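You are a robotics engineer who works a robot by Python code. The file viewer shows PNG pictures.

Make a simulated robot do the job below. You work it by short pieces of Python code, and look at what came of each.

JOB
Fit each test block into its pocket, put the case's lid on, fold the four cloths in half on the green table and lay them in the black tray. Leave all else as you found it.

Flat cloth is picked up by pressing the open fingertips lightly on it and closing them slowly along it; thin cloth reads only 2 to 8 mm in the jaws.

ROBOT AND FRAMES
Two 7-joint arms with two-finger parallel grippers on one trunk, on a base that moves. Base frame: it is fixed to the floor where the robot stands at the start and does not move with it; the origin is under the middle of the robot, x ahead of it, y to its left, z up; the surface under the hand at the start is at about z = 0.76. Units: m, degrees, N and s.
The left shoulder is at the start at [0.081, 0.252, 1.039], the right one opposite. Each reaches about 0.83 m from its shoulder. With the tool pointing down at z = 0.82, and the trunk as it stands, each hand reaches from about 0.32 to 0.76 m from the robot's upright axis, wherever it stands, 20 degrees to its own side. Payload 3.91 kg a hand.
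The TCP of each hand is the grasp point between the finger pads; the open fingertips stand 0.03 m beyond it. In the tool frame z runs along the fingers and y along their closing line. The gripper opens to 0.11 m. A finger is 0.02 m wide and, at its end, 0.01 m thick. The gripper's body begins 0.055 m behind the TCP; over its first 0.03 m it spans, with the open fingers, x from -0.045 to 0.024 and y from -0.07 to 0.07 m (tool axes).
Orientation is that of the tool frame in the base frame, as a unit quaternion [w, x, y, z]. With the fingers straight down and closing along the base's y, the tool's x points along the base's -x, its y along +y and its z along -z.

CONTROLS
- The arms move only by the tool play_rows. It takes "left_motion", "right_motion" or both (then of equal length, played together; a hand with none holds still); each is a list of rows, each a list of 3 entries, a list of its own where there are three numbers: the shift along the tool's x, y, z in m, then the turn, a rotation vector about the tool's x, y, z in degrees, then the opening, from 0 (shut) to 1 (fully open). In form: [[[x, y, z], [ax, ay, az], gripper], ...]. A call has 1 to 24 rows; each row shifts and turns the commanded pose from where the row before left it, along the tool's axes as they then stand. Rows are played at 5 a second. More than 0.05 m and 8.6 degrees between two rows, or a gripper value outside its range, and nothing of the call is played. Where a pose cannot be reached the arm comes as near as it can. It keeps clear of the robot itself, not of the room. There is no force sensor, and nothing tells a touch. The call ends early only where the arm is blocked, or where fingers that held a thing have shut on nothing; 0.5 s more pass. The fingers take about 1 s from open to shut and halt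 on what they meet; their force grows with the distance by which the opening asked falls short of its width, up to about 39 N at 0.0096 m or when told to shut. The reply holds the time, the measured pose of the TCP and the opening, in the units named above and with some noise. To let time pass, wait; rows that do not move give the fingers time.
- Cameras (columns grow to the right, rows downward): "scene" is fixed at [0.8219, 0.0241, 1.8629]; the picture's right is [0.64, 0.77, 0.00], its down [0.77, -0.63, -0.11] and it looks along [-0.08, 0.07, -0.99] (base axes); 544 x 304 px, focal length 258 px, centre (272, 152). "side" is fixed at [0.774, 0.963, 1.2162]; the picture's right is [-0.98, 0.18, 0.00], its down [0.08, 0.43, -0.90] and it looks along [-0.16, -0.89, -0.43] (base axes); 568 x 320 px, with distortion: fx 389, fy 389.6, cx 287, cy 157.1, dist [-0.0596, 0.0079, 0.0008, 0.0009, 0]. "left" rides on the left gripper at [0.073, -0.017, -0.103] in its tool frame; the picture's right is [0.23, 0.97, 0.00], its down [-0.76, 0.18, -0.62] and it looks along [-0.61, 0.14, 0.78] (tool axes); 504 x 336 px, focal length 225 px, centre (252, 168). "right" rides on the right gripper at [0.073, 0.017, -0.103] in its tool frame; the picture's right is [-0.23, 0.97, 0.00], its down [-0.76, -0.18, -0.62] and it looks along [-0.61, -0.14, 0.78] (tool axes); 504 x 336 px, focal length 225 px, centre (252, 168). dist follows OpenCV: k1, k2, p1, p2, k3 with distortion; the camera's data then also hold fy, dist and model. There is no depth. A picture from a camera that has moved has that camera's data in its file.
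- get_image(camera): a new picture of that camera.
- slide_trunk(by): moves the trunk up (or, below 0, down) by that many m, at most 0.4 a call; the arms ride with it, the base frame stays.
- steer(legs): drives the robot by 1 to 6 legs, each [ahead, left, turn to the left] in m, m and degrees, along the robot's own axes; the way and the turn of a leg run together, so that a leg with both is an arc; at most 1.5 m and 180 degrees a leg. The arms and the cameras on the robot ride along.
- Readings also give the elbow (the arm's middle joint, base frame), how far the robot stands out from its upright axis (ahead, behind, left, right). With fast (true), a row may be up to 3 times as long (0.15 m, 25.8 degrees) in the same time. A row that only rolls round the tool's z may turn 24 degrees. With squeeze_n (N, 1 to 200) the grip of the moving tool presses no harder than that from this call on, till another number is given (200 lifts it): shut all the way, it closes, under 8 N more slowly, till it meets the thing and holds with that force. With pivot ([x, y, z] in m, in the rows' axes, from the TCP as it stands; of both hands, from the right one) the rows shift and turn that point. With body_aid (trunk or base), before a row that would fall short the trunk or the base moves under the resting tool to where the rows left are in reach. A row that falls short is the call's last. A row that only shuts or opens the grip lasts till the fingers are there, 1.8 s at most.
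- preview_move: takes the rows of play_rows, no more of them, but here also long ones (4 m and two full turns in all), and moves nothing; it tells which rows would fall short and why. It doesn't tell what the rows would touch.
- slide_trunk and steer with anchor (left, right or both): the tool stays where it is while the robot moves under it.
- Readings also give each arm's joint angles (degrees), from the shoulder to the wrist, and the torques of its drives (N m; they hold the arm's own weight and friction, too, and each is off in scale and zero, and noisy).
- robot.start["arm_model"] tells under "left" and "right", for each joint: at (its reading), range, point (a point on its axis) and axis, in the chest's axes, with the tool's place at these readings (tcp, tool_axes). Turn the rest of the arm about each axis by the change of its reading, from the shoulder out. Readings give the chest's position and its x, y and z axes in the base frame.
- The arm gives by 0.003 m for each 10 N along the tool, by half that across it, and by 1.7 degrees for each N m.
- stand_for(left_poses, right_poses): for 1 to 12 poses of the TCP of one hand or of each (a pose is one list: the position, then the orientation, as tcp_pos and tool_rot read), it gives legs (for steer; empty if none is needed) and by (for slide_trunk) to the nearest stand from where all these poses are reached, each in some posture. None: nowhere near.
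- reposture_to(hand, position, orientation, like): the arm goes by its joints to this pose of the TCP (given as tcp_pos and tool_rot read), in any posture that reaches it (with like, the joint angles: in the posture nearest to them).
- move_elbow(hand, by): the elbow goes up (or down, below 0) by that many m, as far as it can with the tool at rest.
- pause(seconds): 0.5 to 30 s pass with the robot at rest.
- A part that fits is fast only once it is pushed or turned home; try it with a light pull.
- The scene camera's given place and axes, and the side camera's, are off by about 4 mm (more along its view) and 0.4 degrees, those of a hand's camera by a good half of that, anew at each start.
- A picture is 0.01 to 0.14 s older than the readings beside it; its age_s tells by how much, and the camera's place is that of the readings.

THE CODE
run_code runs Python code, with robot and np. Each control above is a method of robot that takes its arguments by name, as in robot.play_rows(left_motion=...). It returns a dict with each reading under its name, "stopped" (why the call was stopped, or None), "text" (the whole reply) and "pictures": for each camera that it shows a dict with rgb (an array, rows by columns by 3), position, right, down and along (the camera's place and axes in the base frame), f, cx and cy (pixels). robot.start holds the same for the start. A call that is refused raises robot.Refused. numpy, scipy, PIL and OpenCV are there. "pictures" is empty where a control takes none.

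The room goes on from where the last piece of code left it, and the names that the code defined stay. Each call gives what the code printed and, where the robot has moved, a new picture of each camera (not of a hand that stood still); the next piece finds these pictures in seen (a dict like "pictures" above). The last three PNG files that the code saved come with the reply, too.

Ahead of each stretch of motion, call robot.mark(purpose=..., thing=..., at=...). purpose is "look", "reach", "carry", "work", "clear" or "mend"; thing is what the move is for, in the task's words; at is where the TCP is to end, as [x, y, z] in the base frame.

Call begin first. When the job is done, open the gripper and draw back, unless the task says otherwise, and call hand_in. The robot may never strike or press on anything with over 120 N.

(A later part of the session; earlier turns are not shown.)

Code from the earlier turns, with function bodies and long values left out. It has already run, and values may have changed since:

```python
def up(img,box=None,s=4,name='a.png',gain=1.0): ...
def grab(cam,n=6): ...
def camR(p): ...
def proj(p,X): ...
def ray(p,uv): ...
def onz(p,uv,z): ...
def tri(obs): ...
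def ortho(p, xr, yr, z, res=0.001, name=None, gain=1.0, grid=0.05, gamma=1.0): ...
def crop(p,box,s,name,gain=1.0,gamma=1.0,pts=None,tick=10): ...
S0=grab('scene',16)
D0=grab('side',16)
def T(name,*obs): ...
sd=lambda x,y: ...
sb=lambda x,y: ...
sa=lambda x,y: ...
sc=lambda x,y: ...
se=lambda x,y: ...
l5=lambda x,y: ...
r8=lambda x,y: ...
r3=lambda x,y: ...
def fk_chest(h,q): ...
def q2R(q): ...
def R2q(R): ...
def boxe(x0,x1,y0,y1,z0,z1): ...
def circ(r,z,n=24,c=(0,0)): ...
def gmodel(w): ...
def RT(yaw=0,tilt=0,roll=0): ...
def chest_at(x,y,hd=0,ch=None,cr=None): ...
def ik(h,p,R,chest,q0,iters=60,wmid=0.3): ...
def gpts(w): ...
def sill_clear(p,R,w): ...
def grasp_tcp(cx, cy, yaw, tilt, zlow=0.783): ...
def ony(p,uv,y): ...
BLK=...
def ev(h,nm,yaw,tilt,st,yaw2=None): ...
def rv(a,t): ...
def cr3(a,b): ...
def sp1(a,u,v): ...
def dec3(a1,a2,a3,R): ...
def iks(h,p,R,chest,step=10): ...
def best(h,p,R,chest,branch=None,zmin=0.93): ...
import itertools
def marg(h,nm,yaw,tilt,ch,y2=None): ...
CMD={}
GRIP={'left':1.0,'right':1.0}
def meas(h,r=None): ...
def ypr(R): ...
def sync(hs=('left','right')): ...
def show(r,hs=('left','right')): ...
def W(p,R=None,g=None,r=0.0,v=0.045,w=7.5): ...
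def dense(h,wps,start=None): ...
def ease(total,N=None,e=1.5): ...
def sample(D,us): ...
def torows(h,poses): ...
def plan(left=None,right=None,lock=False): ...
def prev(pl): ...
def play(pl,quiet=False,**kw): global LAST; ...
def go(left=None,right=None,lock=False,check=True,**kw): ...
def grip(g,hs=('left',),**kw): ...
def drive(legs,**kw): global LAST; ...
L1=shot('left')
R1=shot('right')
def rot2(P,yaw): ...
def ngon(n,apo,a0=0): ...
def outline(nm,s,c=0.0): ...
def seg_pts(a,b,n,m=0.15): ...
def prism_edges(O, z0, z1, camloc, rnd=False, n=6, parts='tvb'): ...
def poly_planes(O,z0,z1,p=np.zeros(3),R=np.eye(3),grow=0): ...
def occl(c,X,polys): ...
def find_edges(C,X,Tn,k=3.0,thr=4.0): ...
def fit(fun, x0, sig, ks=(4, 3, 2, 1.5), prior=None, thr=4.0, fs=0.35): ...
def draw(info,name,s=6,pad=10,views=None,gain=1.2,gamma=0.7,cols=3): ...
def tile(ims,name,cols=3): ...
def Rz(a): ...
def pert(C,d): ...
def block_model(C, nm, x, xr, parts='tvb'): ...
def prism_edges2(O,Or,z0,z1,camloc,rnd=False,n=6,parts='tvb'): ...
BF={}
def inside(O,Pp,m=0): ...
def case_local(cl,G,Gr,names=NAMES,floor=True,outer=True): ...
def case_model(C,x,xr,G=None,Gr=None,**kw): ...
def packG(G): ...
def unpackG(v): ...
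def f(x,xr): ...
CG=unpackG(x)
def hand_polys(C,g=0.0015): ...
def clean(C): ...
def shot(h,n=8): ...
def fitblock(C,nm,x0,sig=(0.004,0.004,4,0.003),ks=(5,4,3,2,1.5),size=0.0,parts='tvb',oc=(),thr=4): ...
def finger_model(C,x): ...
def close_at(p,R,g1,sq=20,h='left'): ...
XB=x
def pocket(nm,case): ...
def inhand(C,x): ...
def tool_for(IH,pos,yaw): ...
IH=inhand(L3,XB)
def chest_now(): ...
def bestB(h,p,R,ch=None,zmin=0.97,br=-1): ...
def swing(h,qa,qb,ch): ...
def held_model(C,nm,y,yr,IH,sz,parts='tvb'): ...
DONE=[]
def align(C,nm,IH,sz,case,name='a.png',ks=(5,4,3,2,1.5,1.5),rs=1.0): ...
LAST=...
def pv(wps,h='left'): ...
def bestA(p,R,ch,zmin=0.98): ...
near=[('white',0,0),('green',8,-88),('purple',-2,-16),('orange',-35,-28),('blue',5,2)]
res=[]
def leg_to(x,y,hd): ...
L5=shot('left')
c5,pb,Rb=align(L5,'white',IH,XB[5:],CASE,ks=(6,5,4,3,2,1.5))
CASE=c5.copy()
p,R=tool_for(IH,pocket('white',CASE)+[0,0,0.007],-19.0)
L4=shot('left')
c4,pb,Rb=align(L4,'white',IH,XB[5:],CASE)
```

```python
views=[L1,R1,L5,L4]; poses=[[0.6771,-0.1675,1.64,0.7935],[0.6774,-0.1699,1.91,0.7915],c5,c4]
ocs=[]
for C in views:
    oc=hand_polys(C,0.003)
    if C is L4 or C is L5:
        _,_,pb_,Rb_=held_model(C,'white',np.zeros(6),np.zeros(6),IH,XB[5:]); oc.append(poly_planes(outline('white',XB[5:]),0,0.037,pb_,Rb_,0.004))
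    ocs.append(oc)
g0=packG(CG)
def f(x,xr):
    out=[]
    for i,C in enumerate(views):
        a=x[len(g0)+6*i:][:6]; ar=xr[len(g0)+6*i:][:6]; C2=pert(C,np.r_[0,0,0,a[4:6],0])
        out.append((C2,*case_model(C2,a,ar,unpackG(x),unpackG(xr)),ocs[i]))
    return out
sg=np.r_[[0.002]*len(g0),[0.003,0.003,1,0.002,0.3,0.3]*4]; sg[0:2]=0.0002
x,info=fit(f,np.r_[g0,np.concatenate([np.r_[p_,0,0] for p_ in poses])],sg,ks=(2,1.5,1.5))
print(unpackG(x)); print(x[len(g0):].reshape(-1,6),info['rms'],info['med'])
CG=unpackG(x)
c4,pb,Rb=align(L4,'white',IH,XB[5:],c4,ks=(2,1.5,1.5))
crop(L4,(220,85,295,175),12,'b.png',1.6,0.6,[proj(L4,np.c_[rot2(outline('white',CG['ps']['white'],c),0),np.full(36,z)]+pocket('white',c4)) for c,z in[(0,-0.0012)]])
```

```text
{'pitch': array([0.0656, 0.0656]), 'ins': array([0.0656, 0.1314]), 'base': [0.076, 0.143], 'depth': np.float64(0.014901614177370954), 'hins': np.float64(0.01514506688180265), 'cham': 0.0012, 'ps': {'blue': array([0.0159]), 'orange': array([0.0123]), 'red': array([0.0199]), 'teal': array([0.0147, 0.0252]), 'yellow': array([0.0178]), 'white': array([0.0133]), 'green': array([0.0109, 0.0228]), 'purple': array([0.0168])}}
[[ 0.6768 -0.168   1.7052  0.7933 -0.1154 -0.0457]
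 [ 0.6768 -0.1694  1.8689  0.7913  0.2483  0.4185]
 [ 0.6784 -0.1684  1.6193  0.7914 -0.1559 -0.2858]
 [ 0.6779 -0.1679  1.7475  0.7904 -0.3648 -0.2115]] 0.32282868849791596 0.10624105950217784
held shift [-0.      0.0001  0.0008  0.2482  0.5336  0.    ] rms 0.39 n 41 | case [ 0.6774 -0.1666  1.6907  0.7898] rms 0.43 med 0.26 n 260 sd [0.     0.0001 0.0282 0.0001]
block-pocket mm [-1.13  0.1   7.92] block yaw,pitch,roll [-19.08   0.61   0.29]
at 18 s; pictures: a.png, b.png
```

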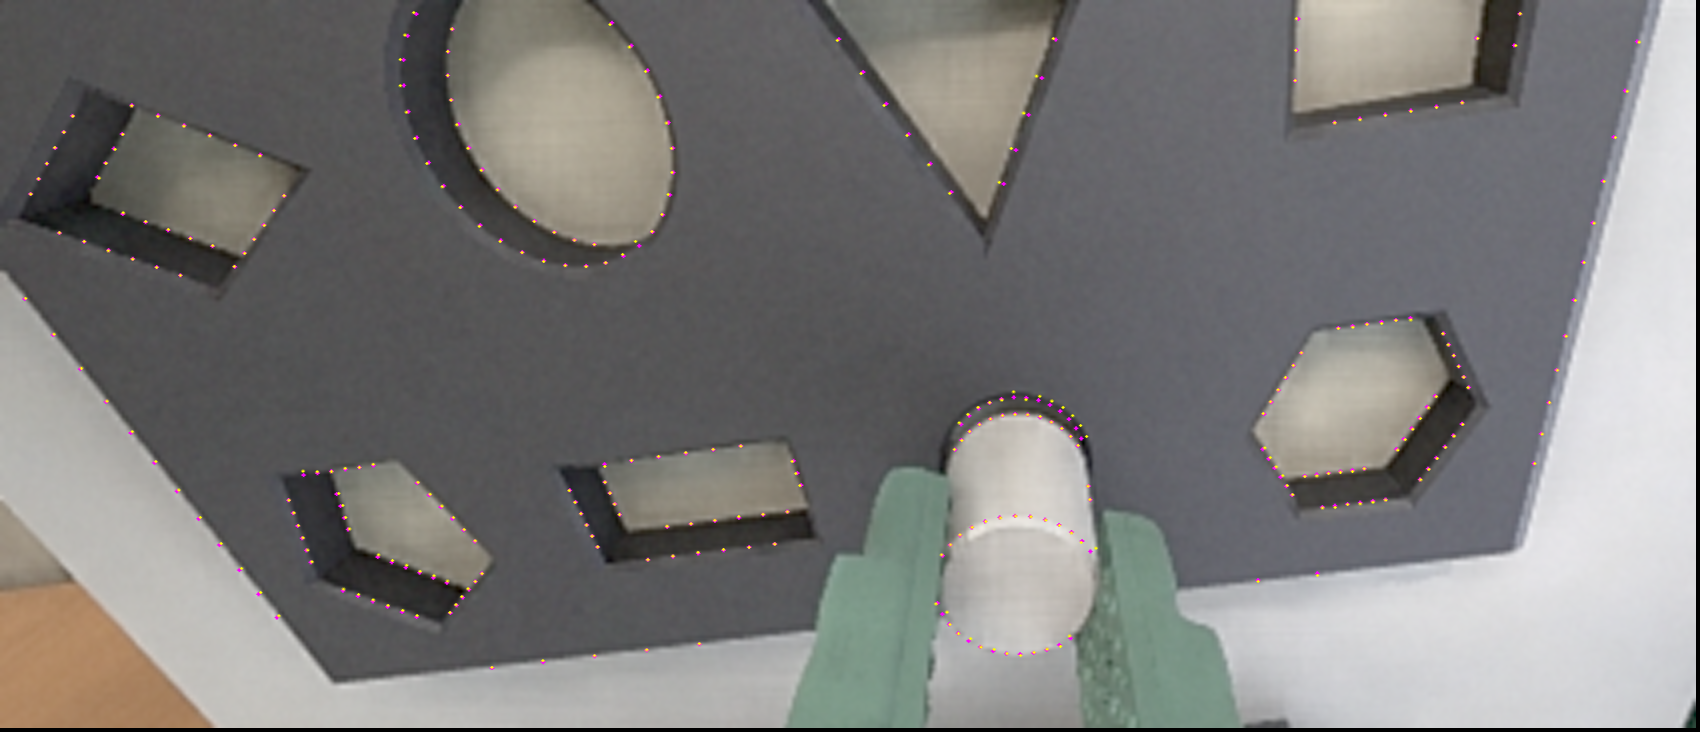

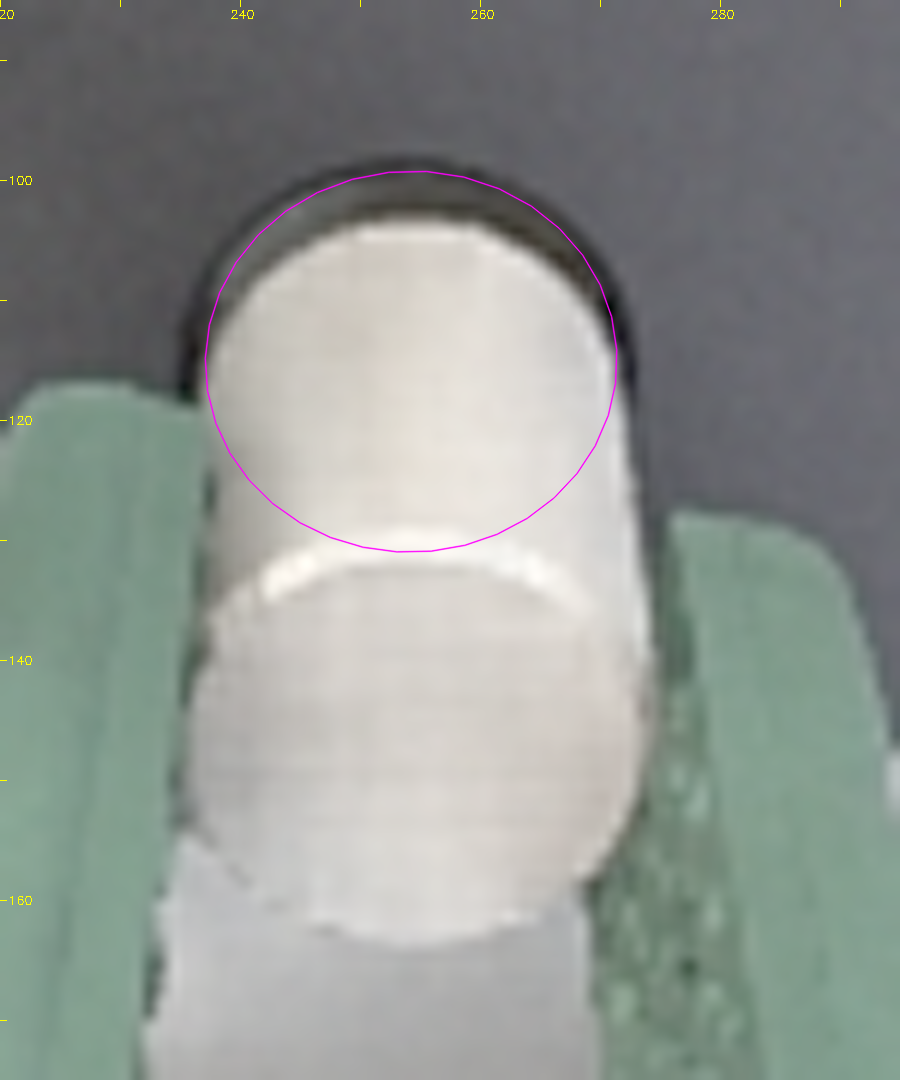

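```python
def insert(nm,case,pb,Rb,dyaw=0.0,k=1.0,extra=0.0):
    p,R=CMD['left'] if HAND=='left' else CMD['right']
    d=pocket(nm,case)-pb; Rn=Rz(dyaw)@R; pn=pb+Rz(dyaw)@(p-pb)+np.r_[k*d[:2],0]
    dz=-d[2]-0.001+0.015+extra
    zs=[0.0025]+list(np.linspace(0.0025,dz,5)[1:])
    return play({HAND:[(pn-[0,0,z],Rn,GRIP[HAND]) for z in zs]})
HAND='left'
robot.mark(purpose='work',thing='white round test block into its pocket',at=(CMD['left'][0]-[0,0,0.022]).tolist())
r=insert('white',c4,pb,Rb,k=0.8)
L6=shot('left')
c6,pb,Rb=align(L6,'white',IH,XB[5:],c4,ks=(3,2,1.5,1.5))
```

```text
rows 5
t 19.5 stopped None base [0.0819, -0.3849, -19.8] chest [0.1392, -0.4084, 1.0502]
  left [ 0.7091 -0.1343  0.824 ] [-19.2   0.2   0.2] open 0.0238 q [-48.0, 109.5, 75.1, 96.7, 91.8, -82.6, 26.2] tau [13.36, 2.25, 7.64, -0.09, 0.11, 0.01, -0.09] el [0.4729, 0.0621, 1.0521]
     meas-cmd mm [0.6 0.4 0.5] deg [ 0.2 -0.1 -0. ]
held shift [-0.0059  0.0013  0.0044  0.9866 -4.9886  0.    ] rms 0.57 n 42 | case [ 0.6776 -0.1665  1.681   0.79  ] rms 0.45 med 0.30 n 229 sd [0.     0.0001 0.0279 0.0001]
block-pocket mm [  6.56  -1.06 -17.72] block yaw,pitch,roll [-19.1  -5.    1.1]
at 19 s; pictures: scene, left, side, a.png
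```

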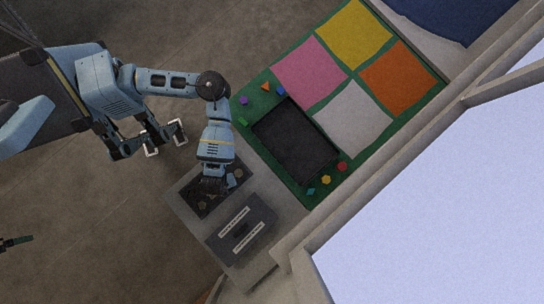

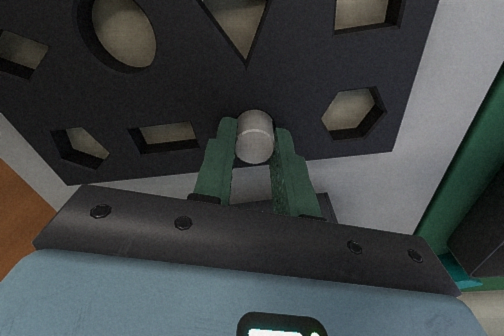

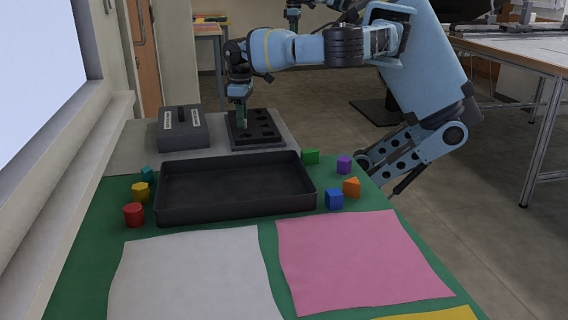

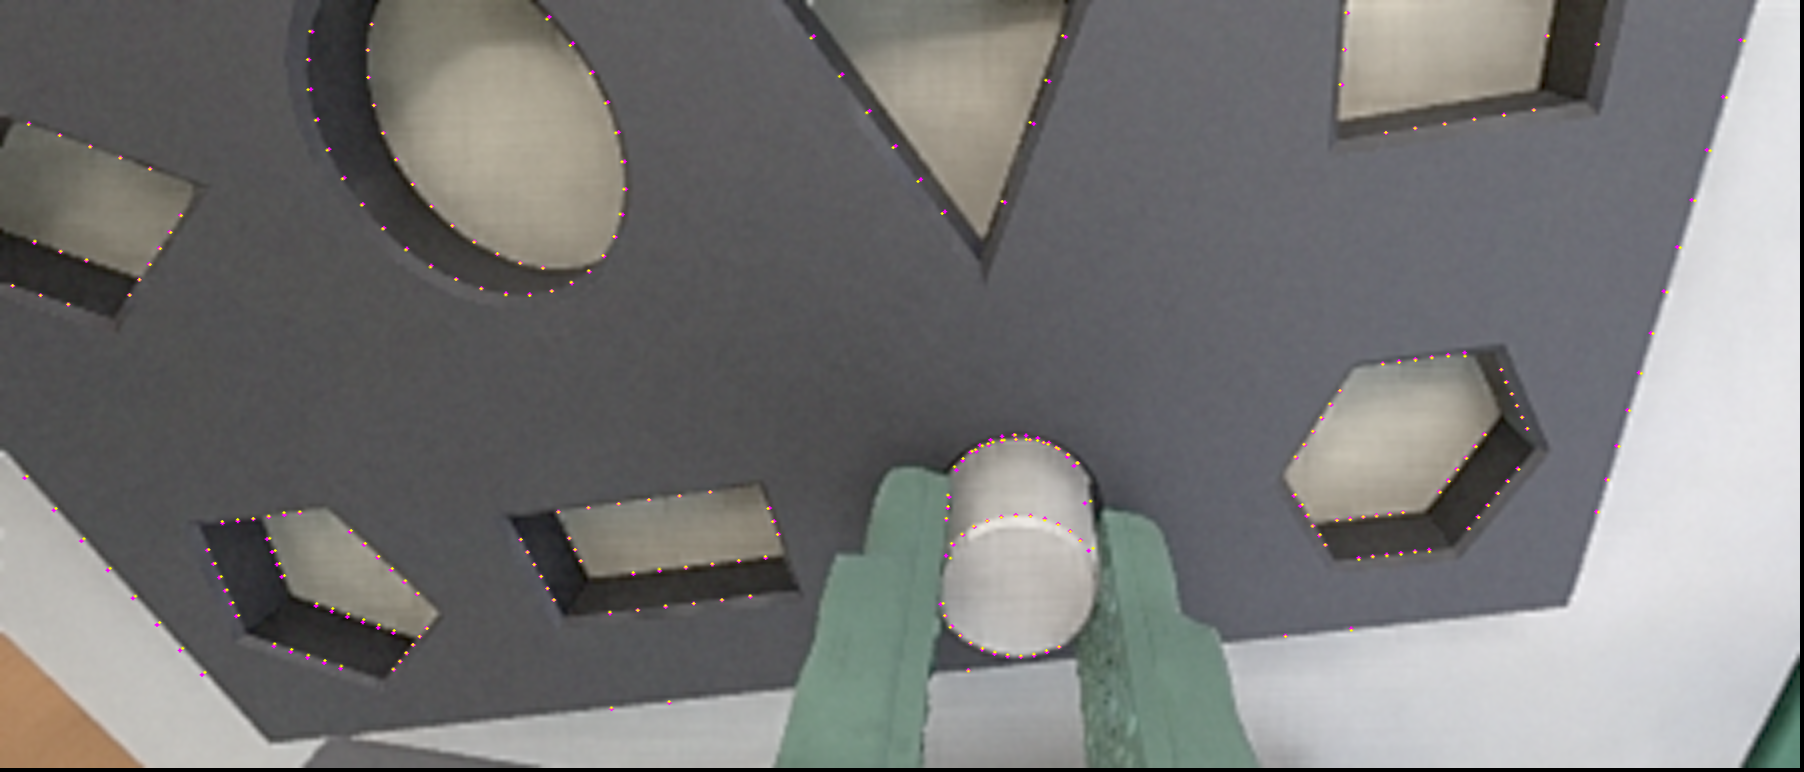

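```python
DONE.append('white'); CASE=c6.copy()
FOFF=np.array([-0.0010,0.0012,0.0])
def release(w,h=None,rise=0.045):
    h=h or HAND; p,R=CMD[h]
    robot.mark(purpose='clear',thing=CUR,at=(p+[0,0,rise]).tolist())
    return grip(w/0.11,(h,),quiet=True)
def reach(nm,xy,yaw,w,zg=0.808,label=None,zt=0.875):
    global CUR
    CUR=label; R=RT(yaw); p=np.r_[xy,zg]-R@FOFF; p0=CMD[HAND][0]
    robot.mark(purpose='reach',thing=label,at=p.tolist())
    return go(**{HAND:[W([p0[0],p0[1],zt],r=0.025,v=0.035),W([p[0],p[1],zt],R,w/0.11,r=0.03),W(p,v=0.028)]})
CUR='white round test block'
release(0.04)
r=reach('green',[0.554,0.0852],8.5,0.045,label='green oblong test block')
L7=shot('left')
x0=BF['green'].copy(); x0[:5]=[0.554,0.0852,98.5,0.7606,0.036]
x,info=fitblock(L7,'green',x0); print(x,info['rms'],info['n'],'in hand',inhand(L7,x)[0]); draw(info,'a.png',6,30)
XB=x
```

```text
rows 11
t 22.8 stopped None base [0.0819, -0.3849, -19.8] chest [0.1393, -0.4086, 1.0496]
  left [0.5535 0.0849 0.808 ] [ 8.6 -0.   0. ] open 0.0458 q [-40.3, 66.3, 72.9, 111.5, 83.2, -90.3, 27.2] tau [2.44, 5.22, 7.45, 0.63, 0.0, -0.01, -0.03] el [0.2528, 0.1549, 1.0]
     meas-cmd mm [0.3 1.  0. ] deg [0.  0.  0.1]
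[ 0.5523  0.0854 97.4804  0.7603  0.036   0.0099  0.0223] 0.31308081620894196 36 in hand [0.0008 0.0007 0.0477]
at 23 s; pictures: scene, left, side, a.png
```

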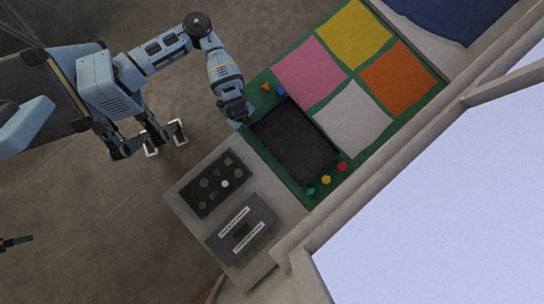

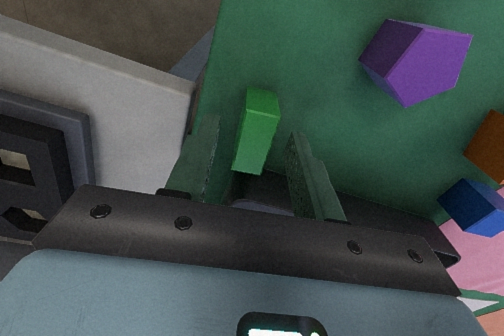

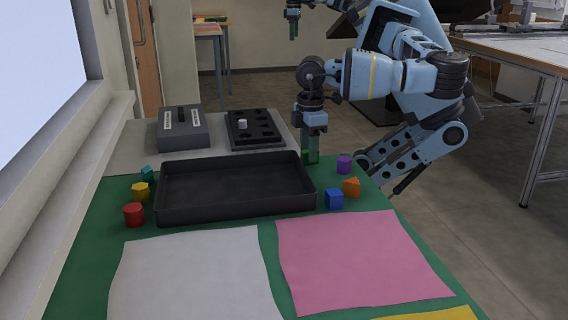

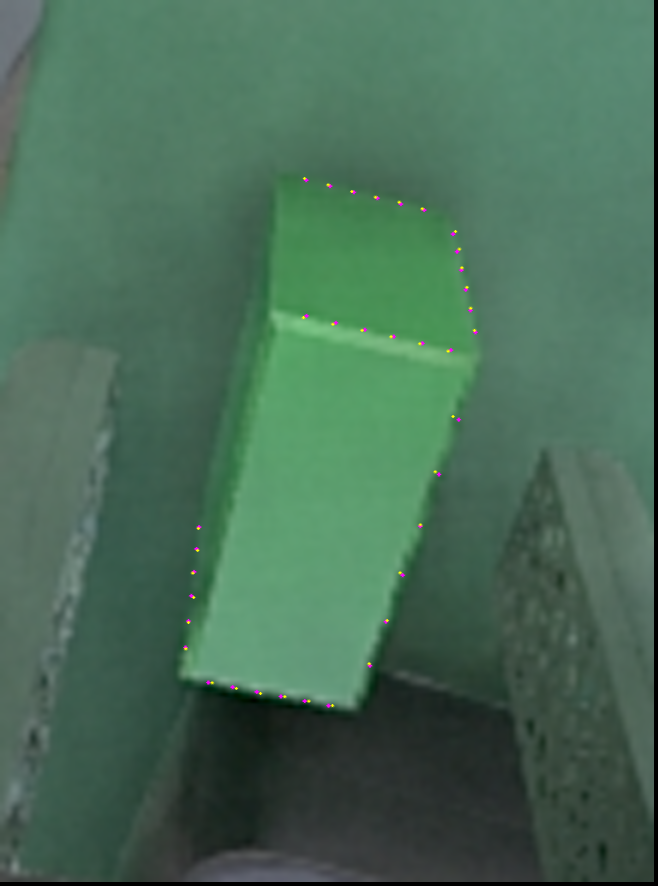

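```python
def take(nm,x0,sq=20):
    r=grip(0.0,(HAND,),squeeze_n=sq)
    C=shot(HAND)
    x,info=fit(lambda x,xr:[(C,*block_model(C,nm,x,xr),hand_polys(C,0.0003))],x0,[0.002,0.002,0 if nm in('red','white') else 3,0.0005,0]+[0]*(len(x0)-5),ks=(4,3,2,1.5))
    IH=inhand(C,x); print('block',x,'rms %.2f'%info['rms'],info['n'],'in hand',IH[0]); draw(info,'b.png',6,20)
    return x,IH
def carry(nm,IH,yaw,zt=0.878,hover=0.007,pre=None):
    p,R=tool_for(IH,pocket(nm,CASE)+[0,0,hover],yaw); p0=CMD[HAND][0]
    print('target',p,ypr(R))
    robot.mark(purpose='carry',thing=CUR,at=(p-[0,0,0.021]).tolist())
    zt2=p[2]+0.04
    return go(**{HAND:(pre or [W(np.r_[p0[:2],p0[2]+0.077],r=0.03,v=0.04)])+[W([p[0],p[1],zt2],R,r=0.02,w=8.0),W(p,v=0.022)]})
XB,IH=take('green',XB)
r=carry('green',IH,1.7)
C=shot('left'); cc,pb,Rb=align(C,'green',IH,XB[5:],CASE)
```

```text
rows 1
t 24.4 stopped None base [0.0819, -0.3849, -19.8] chest [0.1393, -0.4086, 1.0496]
  left [0.5536 0.0849 0.8081] [ 8.6 -0.   0. ] open 0.0192 q [-40.2, 66.3, 72.9, 111.5, 83.2, -90.3, 27.2] tau [2.16, 3.91, 7.43, 0.67, 0.01, 0.0, -0.06] el [0.2528, 0.1549, 1.0]
     meas-cmd mm [0.4 1.  0.1] deg [0.  0.  0.1]
block [ 0.5521  0.0859 98.1689  0.7604  0.036   0.0099  0.0223] rms 0.39 24 in hand [0.0011 0.0013 0.0477]
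target [ 0.7102 -0.1995  0.8447] [-87.8789  -0.0103  -0.0421]
STOPPED time_s: 26.6
left_tcp_pos: [0.6378, -0.0674, 0.8851]
left_tool_rot: [-0.002, 0.366, 0.931, 0.0]
left_opening: 0.0018
left_joint angles: [-37.6, 92.6, 77.0, 110.6, 92.9, -95.2, 0.1]
left_joint torques: [8.83, 3.75, 7.88, -0.19, 0.1, -0.18, -0.14]
left_elbow: [0.3939, 0.1189, 1.047]
right_tcp_pos: [0.4217, -0.8034, 0.9696]
right_tool_rot: [-0.001, 0.168, 0.986, -0.001]
right_opening: 0.11
right_joint angles: [136.9, 56.8, -84.8, 113.4, -76.5, 102.1, -122.2]
right_joint torques: [14.82, -2.99, 4.6, -2.07, 0.03, -0.04, -0.15]
right_elbow: [0.17, -0.9661, 1.0888]
left joints allow a turn about the tool's z of: [170.0, -170.0]
trunk travel left (down, up): [-0.3, 0.214]
robot x, y, heading: [0.0819, -0.3849, -19.8]
stands out: [0.51, 0.32, 0.65, 0.59]
chest position: [0.1395, -0.409, 1.0499]
chest axes: [[0.7834, -0.2822, -0.5538], [0.339, 0.9408, 0.0003], [0.5209, -0.1879, 0.8327]]
stopped in row 10 (left hand): the held thing left the tool; the commanded pose is now the measured one
rows 17
t 26.6 stopped stopped in row 10 (left hand): the held thing left the tool; the commanded pose is now the measured one base [0.0819, -0.3849, -19.8] chest [0.1395, -0.409, 1.0499]
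  left [ 0.6378 -0.0674  0.8851] [-42.9  -0.2  -0.1] open 0.0018 q [-37.6, 92.6, 77.0, 110.6, 92.9, -95.2, 0.1] tau [8.83, 3.75, 7.88, -0.19, 0.1, -0.18, -0.14] el [0.3939, 0.1189, 1.047]
     meas-cmd mm [-72.4 132.1  40.4] deg [ 0.2  0.1 45. ]
held shift [ 0.0003  0.0002  0.0001 -0.5415  0.1275 -0.7829] rms 0.30 n 7 | case [ 0.6762 -0.1681  1.6447  0.7904] rms 0.28 med 0.11 n 129 sd [0.0001 0.0002 0.0623 0.0003]
block-pocket mm [-73.14 135.24  46.97] block yaw,pitch,roll [45.94  0.16 -0.39]
at 27 s; pictures: scene, left, side, b.png, a.png
```

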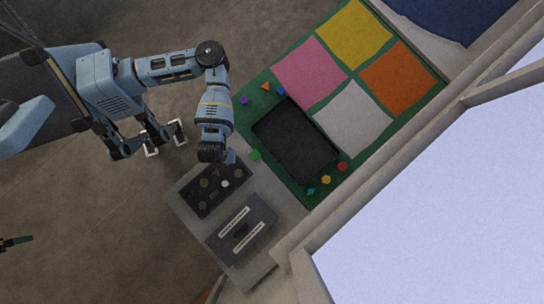

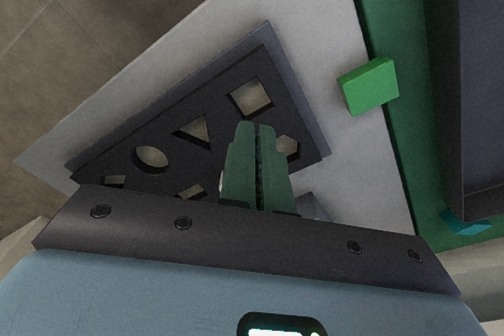

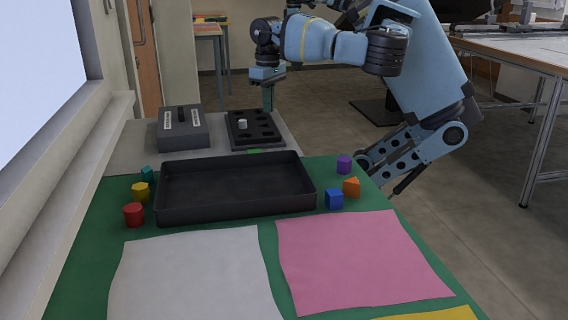

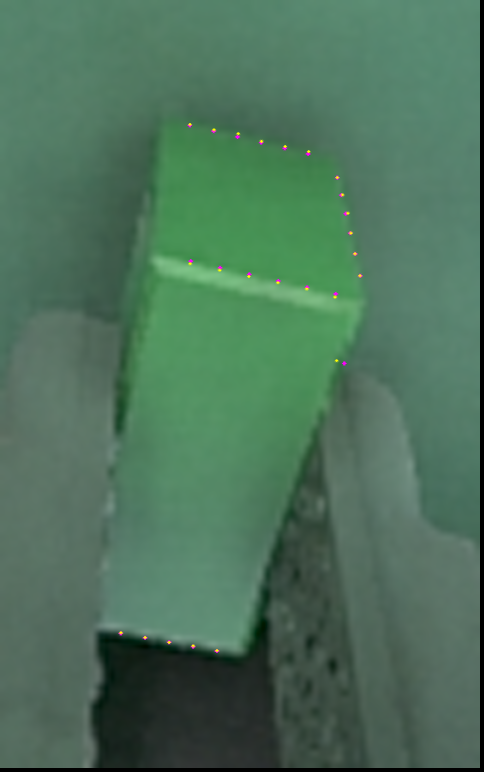

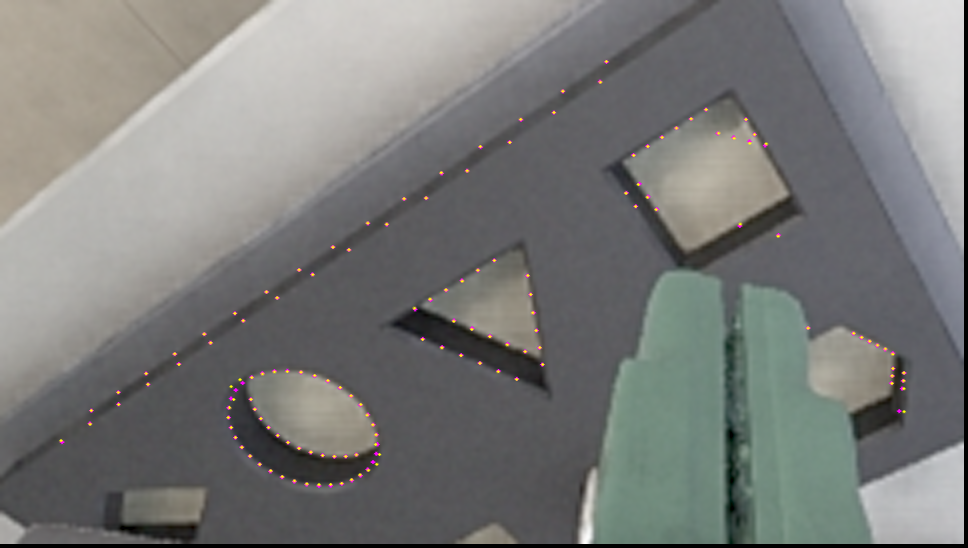

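```python
sync(('left',)); L8=shot('left'); CMD['left']=(L8['tcp'].copy(),L8['Rt'].copy())
S8=shot('scene'); D8=shot('side')
crop(L8,(300,20,440,150),8,'a.png',1.2,0.8)
ortho(L8,(0.56,0.72),(-0.06,0.12),0.78,0.0002,'b.png',1.3,0.02,0.8)
print(onz(S8,(255,155),0.78))
```

```text
[0.6943 0.0367 0.78  ]
at 27 s; pictures: a.png, b.png
```

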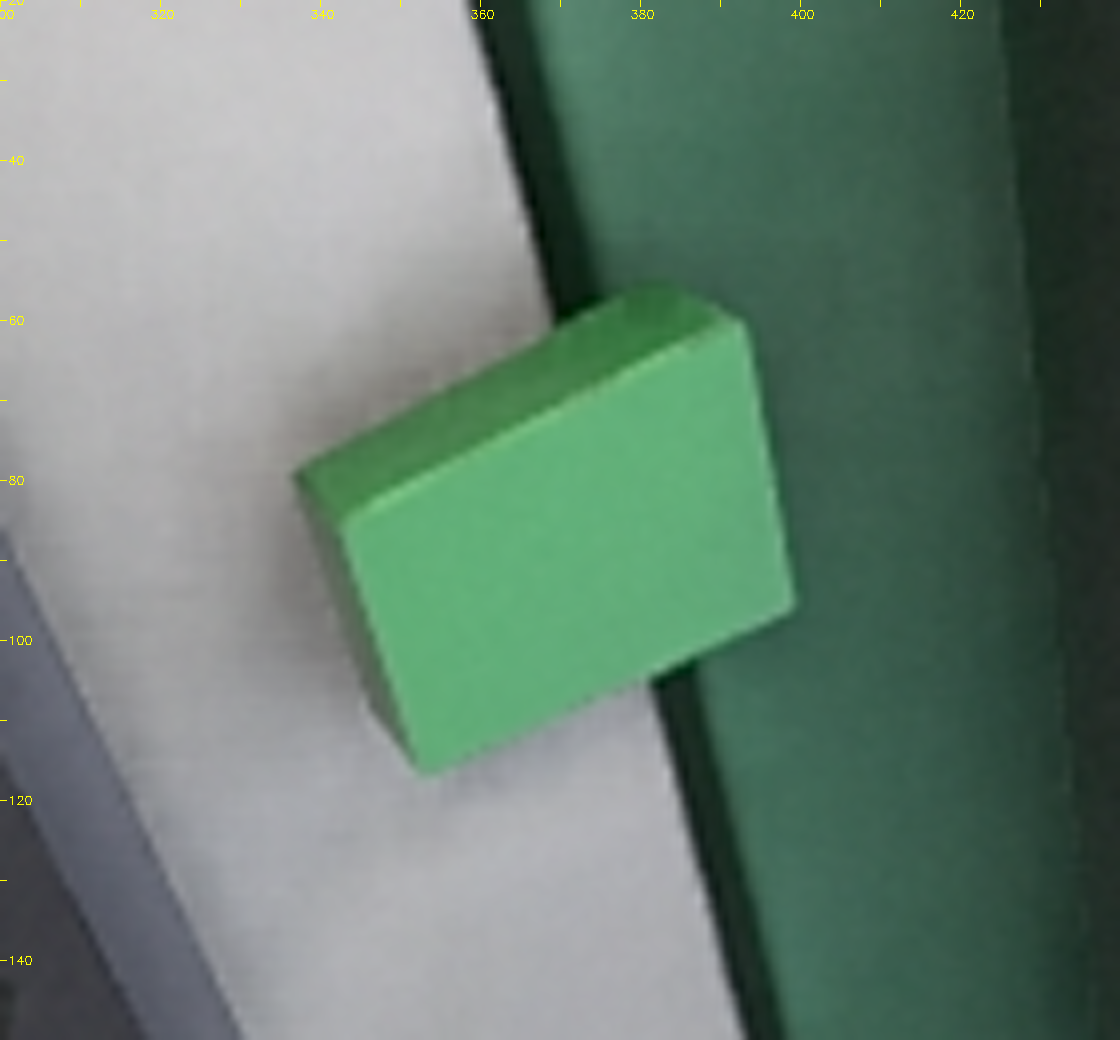

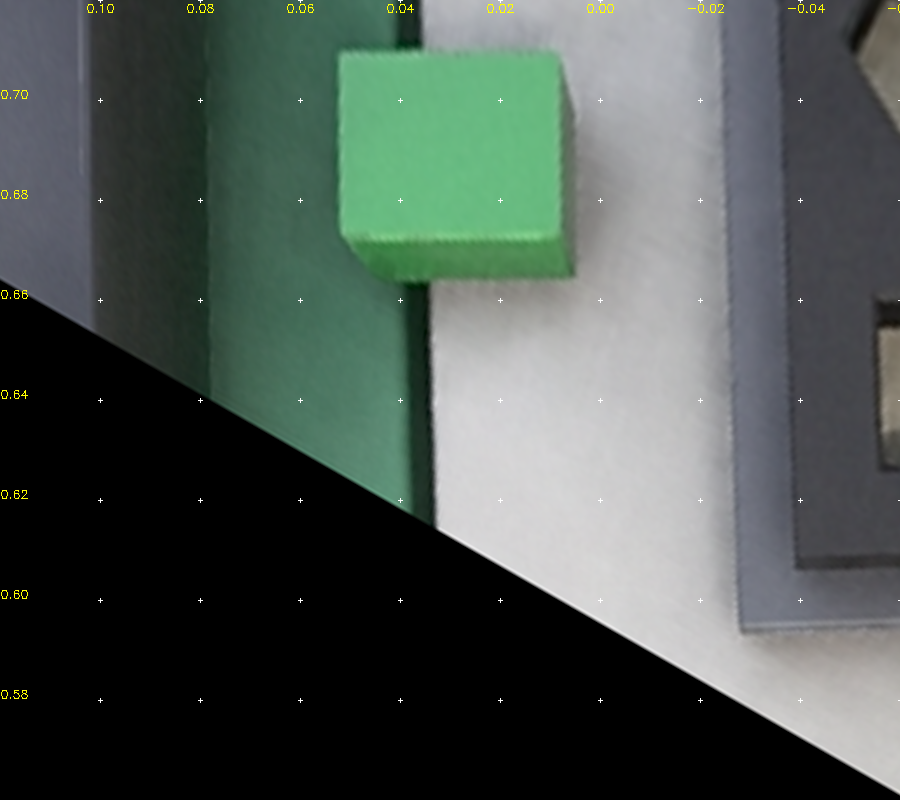

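```python
a=ortho(S0,(0.42,1.0),(-0.36,0.36),0.8,0.001,None,1.5,0.05,0.8); b=ortho(S8,(0.42,1.0),(-0.36,0.36),0.8,0.001,None,1.5,0.05,0.8)
tile([a,b],'a.png',2)
a=crop(D0,(140,100,370,240),3,None,1.3,0.7); b=crop(D8,(140,100,370,240),3,None,1.3,0.7); tile([a,b,np.clip(np.abs(a.astype(int)-b)*4,0,255).astype(np.uint8)],'b.png',2)
x,info=fit(lambda x,xr:[(L8,*block_model(L8,'box',x,xr),[])],[0.691,0.03,0,0.7595,0.02,0.019,0.022],[0.003,0.003,3,0.0003,0.0002,0.001,0.001]); print(x,info['rms'])
GL=x
ch=chest_now()
def bestL(p,R,ch=None,zmin=0.95):
    o=[s for s in iks('left',p,R,ch or chest_now(),5) if s[2][2]>zmin and s[1][5]<0 and s[1][0]<60]
    return max(o,key=lambda s:s[0]) if o else (0,np.zeros(7),np.zeros(3))
for yaw in(0,180):
  for t1 in(-60,-45,-30,-15,15,30,45,60):
    t2=t1+90 if t1<0 else t1-90
    R1_=RT(yaw,t1); R2_=RT(yaw+1.7,t2)
    a=bestL(np.array([0.691,0.03,0.775])-R1_[:,2]*0.02,R1_); b=bestL(pocket('green',CASE)+[0,0,0.02]-R2_[:,2]*0.02,R2_)
    print(yaw,t1,t2,round(a[0]),a[1].round(0),round(b[0]),b[1].round(0))
```

```text
[0.6917 0.0302 1.0981 0.7595 0.0199 0.0187 0.0221] 0.43791146625317245
0 -60 30 0 [0. 0. 0. 0. 0. 0. 0.] 23 [-15. 119.  30. 121.  61. -55.  88.]
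0 -45 45 0 [0. 0. 0. 0. 0. 0. 0.] 16 [-17. 118.  26. 128.  34. -60. 108.]
0 -30 60 22 [-36. 125.  24.  54. 133. -92.  -0.] 12 [-26. 118.  27. 132.  10. -72. 121.]
0 -15 75 35 [-21. 112.  26.  74. 116. -80.  12.] 13 [-41. 118.  32. 131. -11. -85. 127.]
0 15 -75 42 [ 47. 101. -34. 102.  89. -55.  30.] 0 [0. 0. 0. 0. 0. 0. 0.]
0 30 -60 33 [ 58. 106. -53. 111.  70. -35.  47.] 0 [0. 0. 0. 0. 0. 0. 0.]
0 45 -45 26 [ 57. 109. -61. 118.  22. -25.  92.] 0 [ -53.  146.   55.   38.  135. -115.   22.]
0 60 -30 24 [ 48. 109. -64. 120. -27. -36. 137.] 13 [ -50.  133.   69.   63.  119. -102.   35.]
180 -60 30 24 [ 48. 109. -64. 120. -27. -36. -43.] 13 [ -50.  133.   69.   63.  119. -102. -145.]
180 -45 45 26 [ 57. 109. -61. 118.  22. -25. -88.] 0 [ -53.  146.   55.   38.  135. -115. -158.]
180 -30 60 33 [  58.  106.  -53.  111.   70.  -35. -134.] 0 [0. 0. 0. 0. 0. 0. 0.]
180 -15 75 22 [  47.  101.  -34.  102.   89.  -55. -150.] 0 [0. 0. 0. 0. 0. 0. 0.]
180 15 -75 8 [ -49.  104.   69.   74.  100.  -92. -164.] 13 [-41. 118.  32. 131. -11. -85. -53.]
180 30 -60 4 [-33. 138.  -6.  54. 160. -84. 168.] 12 [-26. 118.  27. 132.  10. -72. -59.]
180 45 -45 0 [0. 0. 0. 0. 0. 0. 0.] 16 [-17. 118.  26. 128.  34. -60. -72.]
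180 60 -30 0 [0. 0. 0. 0. 0. 0. 0.] 23 [-15. 119.  30. 121.  61. -55. -92.]
at 27 s; pictures: a.png, b.png
```

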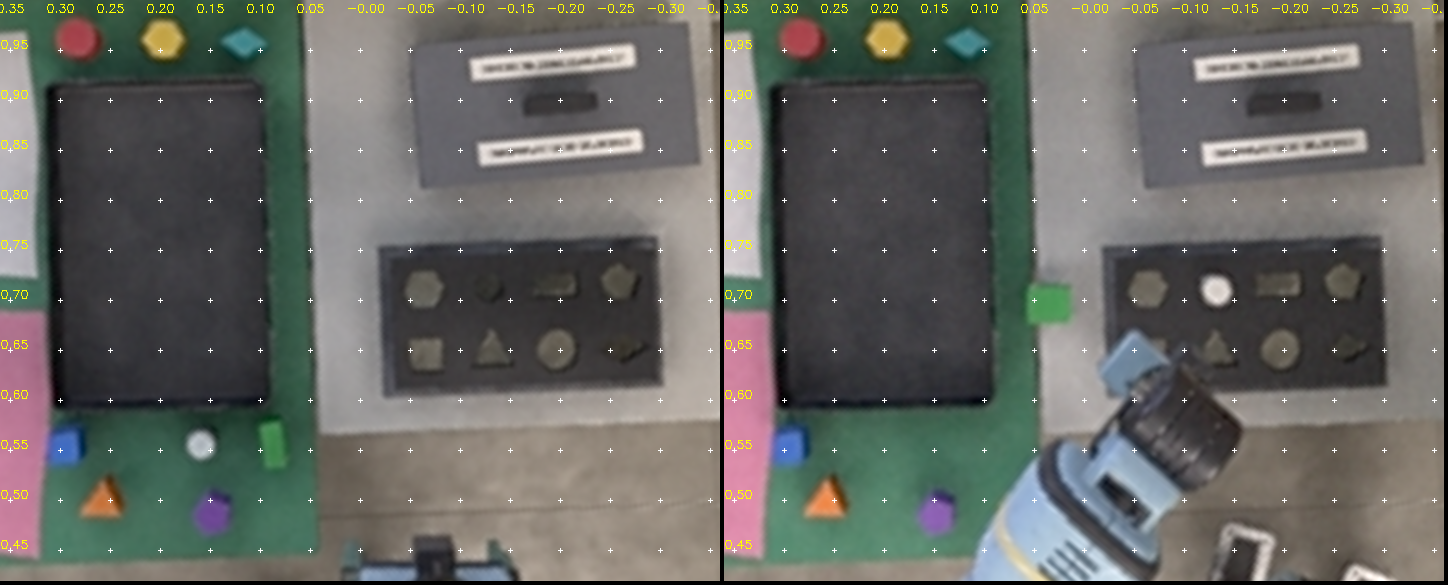

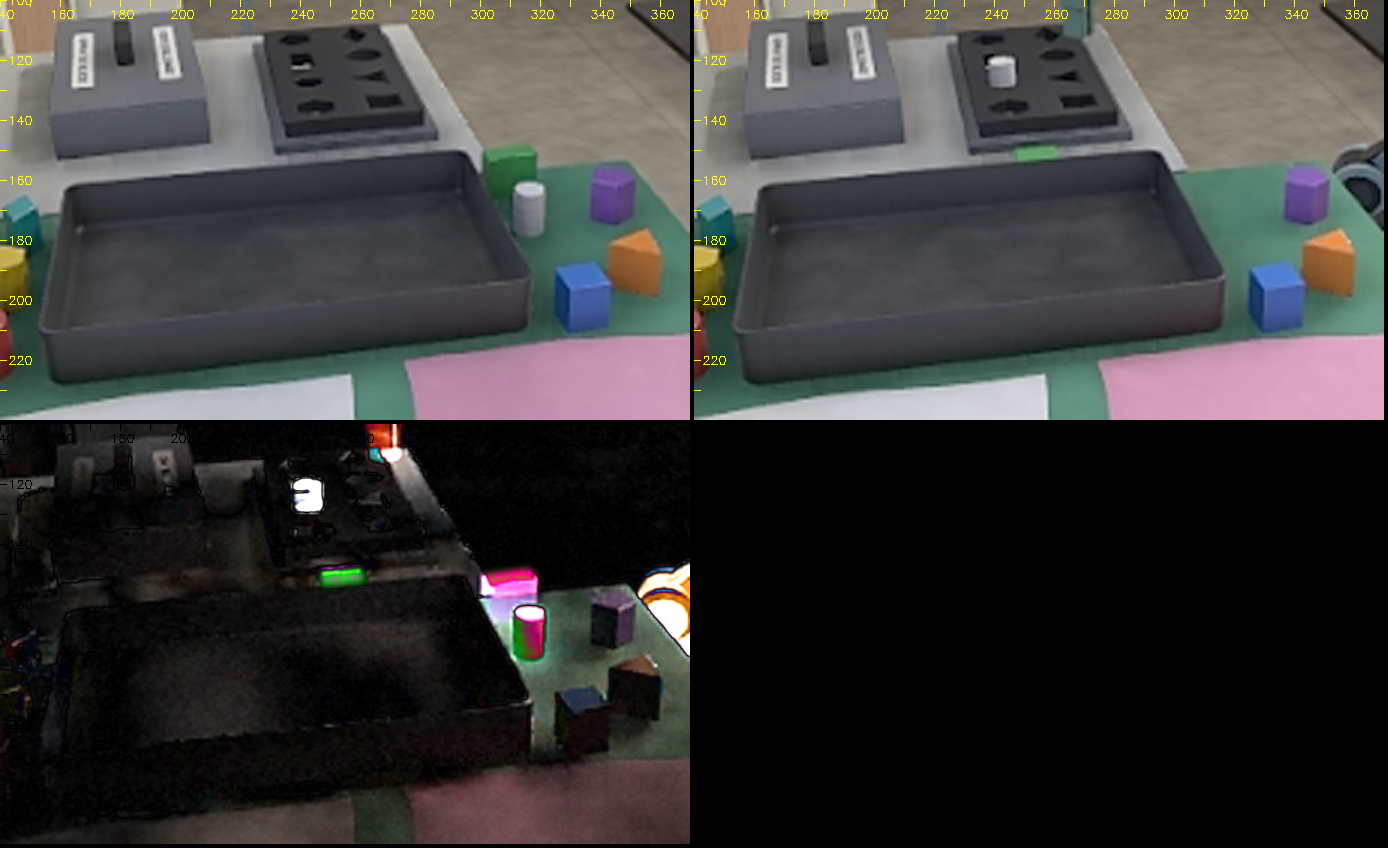

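```python
R=RT(1.0,-30); tip=np.array([0.702,0.0302,0.7685]); p=tip-R[:,2]*0.03-R@FOFF
robot.mark(purpose='mend',thing='green oblong test block',at=p.tolist())
r=go(left=[W(p+[0.005,0,0.055],R,0.064/0.11,r=0.025),W(p,v=0.02)])
L9=shot('left')
x,info=fit(lambda x,xr:[(L9,*block_model(L9,'box',x,xr),hand_polys(L9))],GL,[0.003,0.003,3,0.003,0,0,0],ks=(6,5,4,3,2,1.5)); print(x,info['rms']); draw(info,'a.png',6,40)
ft=L9['tcp']+L9['Rt']@(np.array([-0.0015,0.0012,0.0275]))
print('tip centre',ft,'corners',ft+L9['Rt'][:,0]*0.01,ft-L9['Rt'][:,0]*0.01)
GL2=x
```

```text
rows 12
t 29.5 stopped None base [0.0819, -0.3849, -19.8] chest [0.1392, -0.4084, 1.051]
  left [0.7164 0.0289 0.7946] [  0.9 -29.9  -0.2] open 0.064 q [-49.1, 121.5, 52.6, 45.8, 117.0, -101.0, 2.4] tau [15.98, 1.61, 4.53, -2.32, 0.0, -0.43, -0.02] el [0.516, 0.0121, 1.047]
     meas-cmd mm [ 0.2 -0.3 -0.4] deg [-0.2 -0.1  0. ]
[0.6899 0.0325 0.5091 0.7598 0.0199 0.0187 0.0221] 0.38982136769447534
tip centre [0.7029 0.0297 0.7699] corners [0.6943 0.0296 0.7749] [0.7116 0.0299 0.7649]
at 30 s; pictures: scene, left, side, a.png
```

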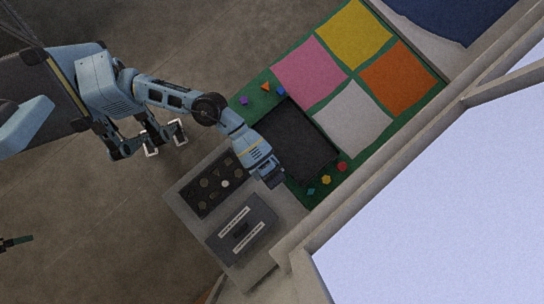

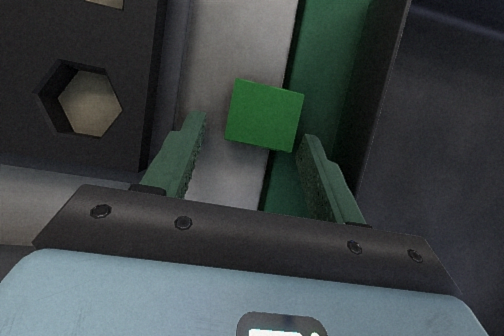

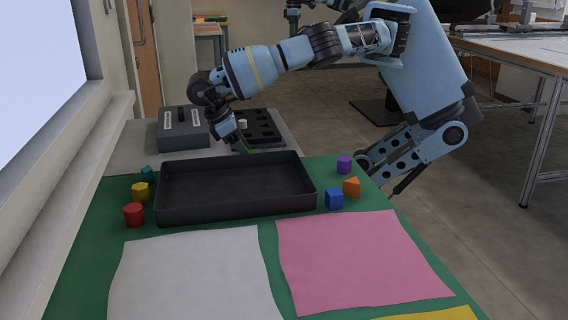

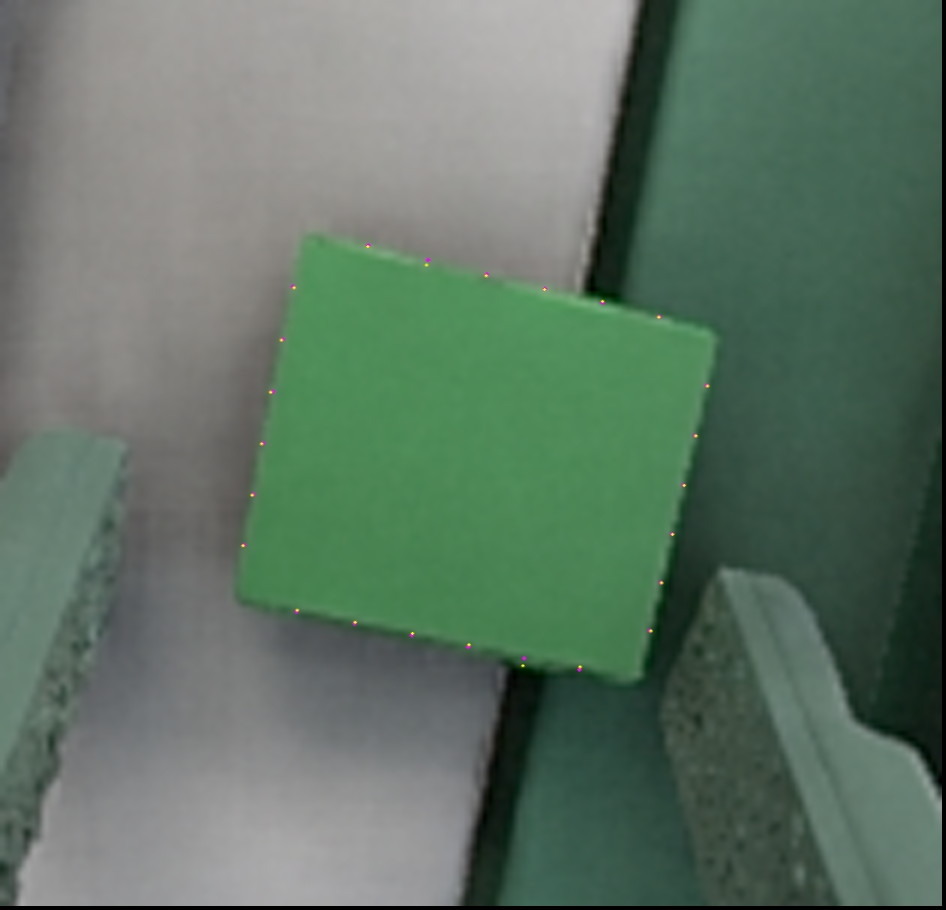

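```python
p,R=CMD['left']
r=close_at(p+[-0.004,0.0026,-0.002],R,0.055/0.11,sq=200)
L10=shot('left')
x,info=fit(lambda x,xr:[(L10,*block_model(L10,'box',x,xr),hand_polys(L10,0.0003))],GL2,[0.002,0.002,2,0.0005,0,0,0],ks=(4,3,2,1.5)); print(x,info['rms']); draw(info,'a.png',6,40)
# block frame when upright: z_block = +x of the lying frame
Rl=Rz(x[2]); Rb=np.stack([-Rl[:,2],Rl[:,1],Rl[:,0]],1); pb=np.r_[x[:2],x[3]+0.01]-Rl[:,0]*(0.0187-0.0007)
IH=(L10['Rt'].T@(pb-L10['tcp']),L10['Rt'].T@Rb); print(IH,np.linalg.det(Rb))
pt,Rt_=tool_for(IH,pocket('green',CASE)+[0,0,0.03],1.7); print(pt,ypr(Rt_))
p,R=CMD['left']
wps=[W(p+[0,0,0.075],r=0.025,v=0.03),W((p+pt)/2*[1,1,0]+[0,0,0.905],RT(1.3,15),r=0.05,v=0.035),W(pt+[0,0,0.035],Rt_,r=0.015,v=0.035),W(pt,v=0.02)]
pl=plan(left=wps); print(len(pl['left']),prev(pl))
for a,b,g in pl['left']:
    G=a+gpts(0.044)@b.T; print(a,ypr(b).round(0),'min z',G[:,2].min().round(3))
```

```text
rows 2
t 30.6 stopped None base [0.0819, -0.3849, -19.8] chest [0.1392, -0.4084, 1.051]
  left [0.7133 0.0315 0.793 ] [  0.9 -29.8  -0.2] open 0.0428 q [-48.8, 120.6, 52.4, 47.1, 116.6, -100.5, 2.8] tau [14.98, 2.7, 4.53, -3.23, 0.12, -0.55, -0.1] el [0.5129, 0.0161, 1.0469]
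     meas-cmd mm [ 1.1 -0.3  0. ] deg [-0.2 -0.2  0. ]
[0.6889 0.0324 0.1039 0.7597 0.0199 0.0187 0.0221] 0.33505529006359774
(array([0.0242, 0.0015, 0.0406]), array([[-0.4971, -0.0128, -0.8676],
       [ 0.0026,  0.9999, -0.0163],
       [ 0.8677, -0.0103, -0.497 ]])) 0.9999999999999999
[ 0.6882 -0.1998  0.8612] [ 3.1805 60.1811 -1.876 ]
18 every row is in reach
[0.7122 0.0318 0.8027] [  1. -30.   0.] min z 0.771
[0.7122 0.0318 0.8294] [  1. -30.   0.] min z 0.798
[0.7119 0.029  0.8582] [  1. -30.   0.] min z 0.827
[0.7105 0.0162 0.8721] [  1. -24.   0.] min z 0.84
[ 0.7087 -0.0017  0.8787] [  1. -17.   0.] min z 0.847
[ 0.7067 -0.0205  0.8847] [  1. -10.   0.] min z 0.853
[ 0.7048 -0.0392  0.8907] [ 1. -2.  0.] min z 0.86
[ 0.7029 -0.0581  0.8957] [1. 5. 0.] min z 0.865
[ 0.7009 -0.0772  0.8993] [ 1. 12.  0.] min z 0.868
[ 0.699  -0.0958  0.9013] [ 1. 19. -0.] min z 0.869
[ 0.6971 -0.1143  0.902 ] [ 2. 27. -0.] min z 0.87
[ 0.6951 -0.1329  0.9013] [ 2. 34. -0.] min z 0.87
[ 0.6932 -0.1516  0.8999] [ 2. 41. -1.] min z 0.87
[ 0.6913 -0.1702  0.8985] [ 2. 49. -1.] min z 0.87
[ 0.6894 -0.1887  0.8968] [ 3. 56. -1.] min z 0.87
[ 0.6883 -0.1995  0.8855] [ 3. 60. -2.] min z 0.852
[ 0.6882 -0.1998  0.8677] [ 3. 60. -2.] min z 0.834
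[ 0.6882 -0.1998  0.8612] [ 3. 60. -2.] min z 0.827
at 31 s; pictures: scene, left, side, a.png
```

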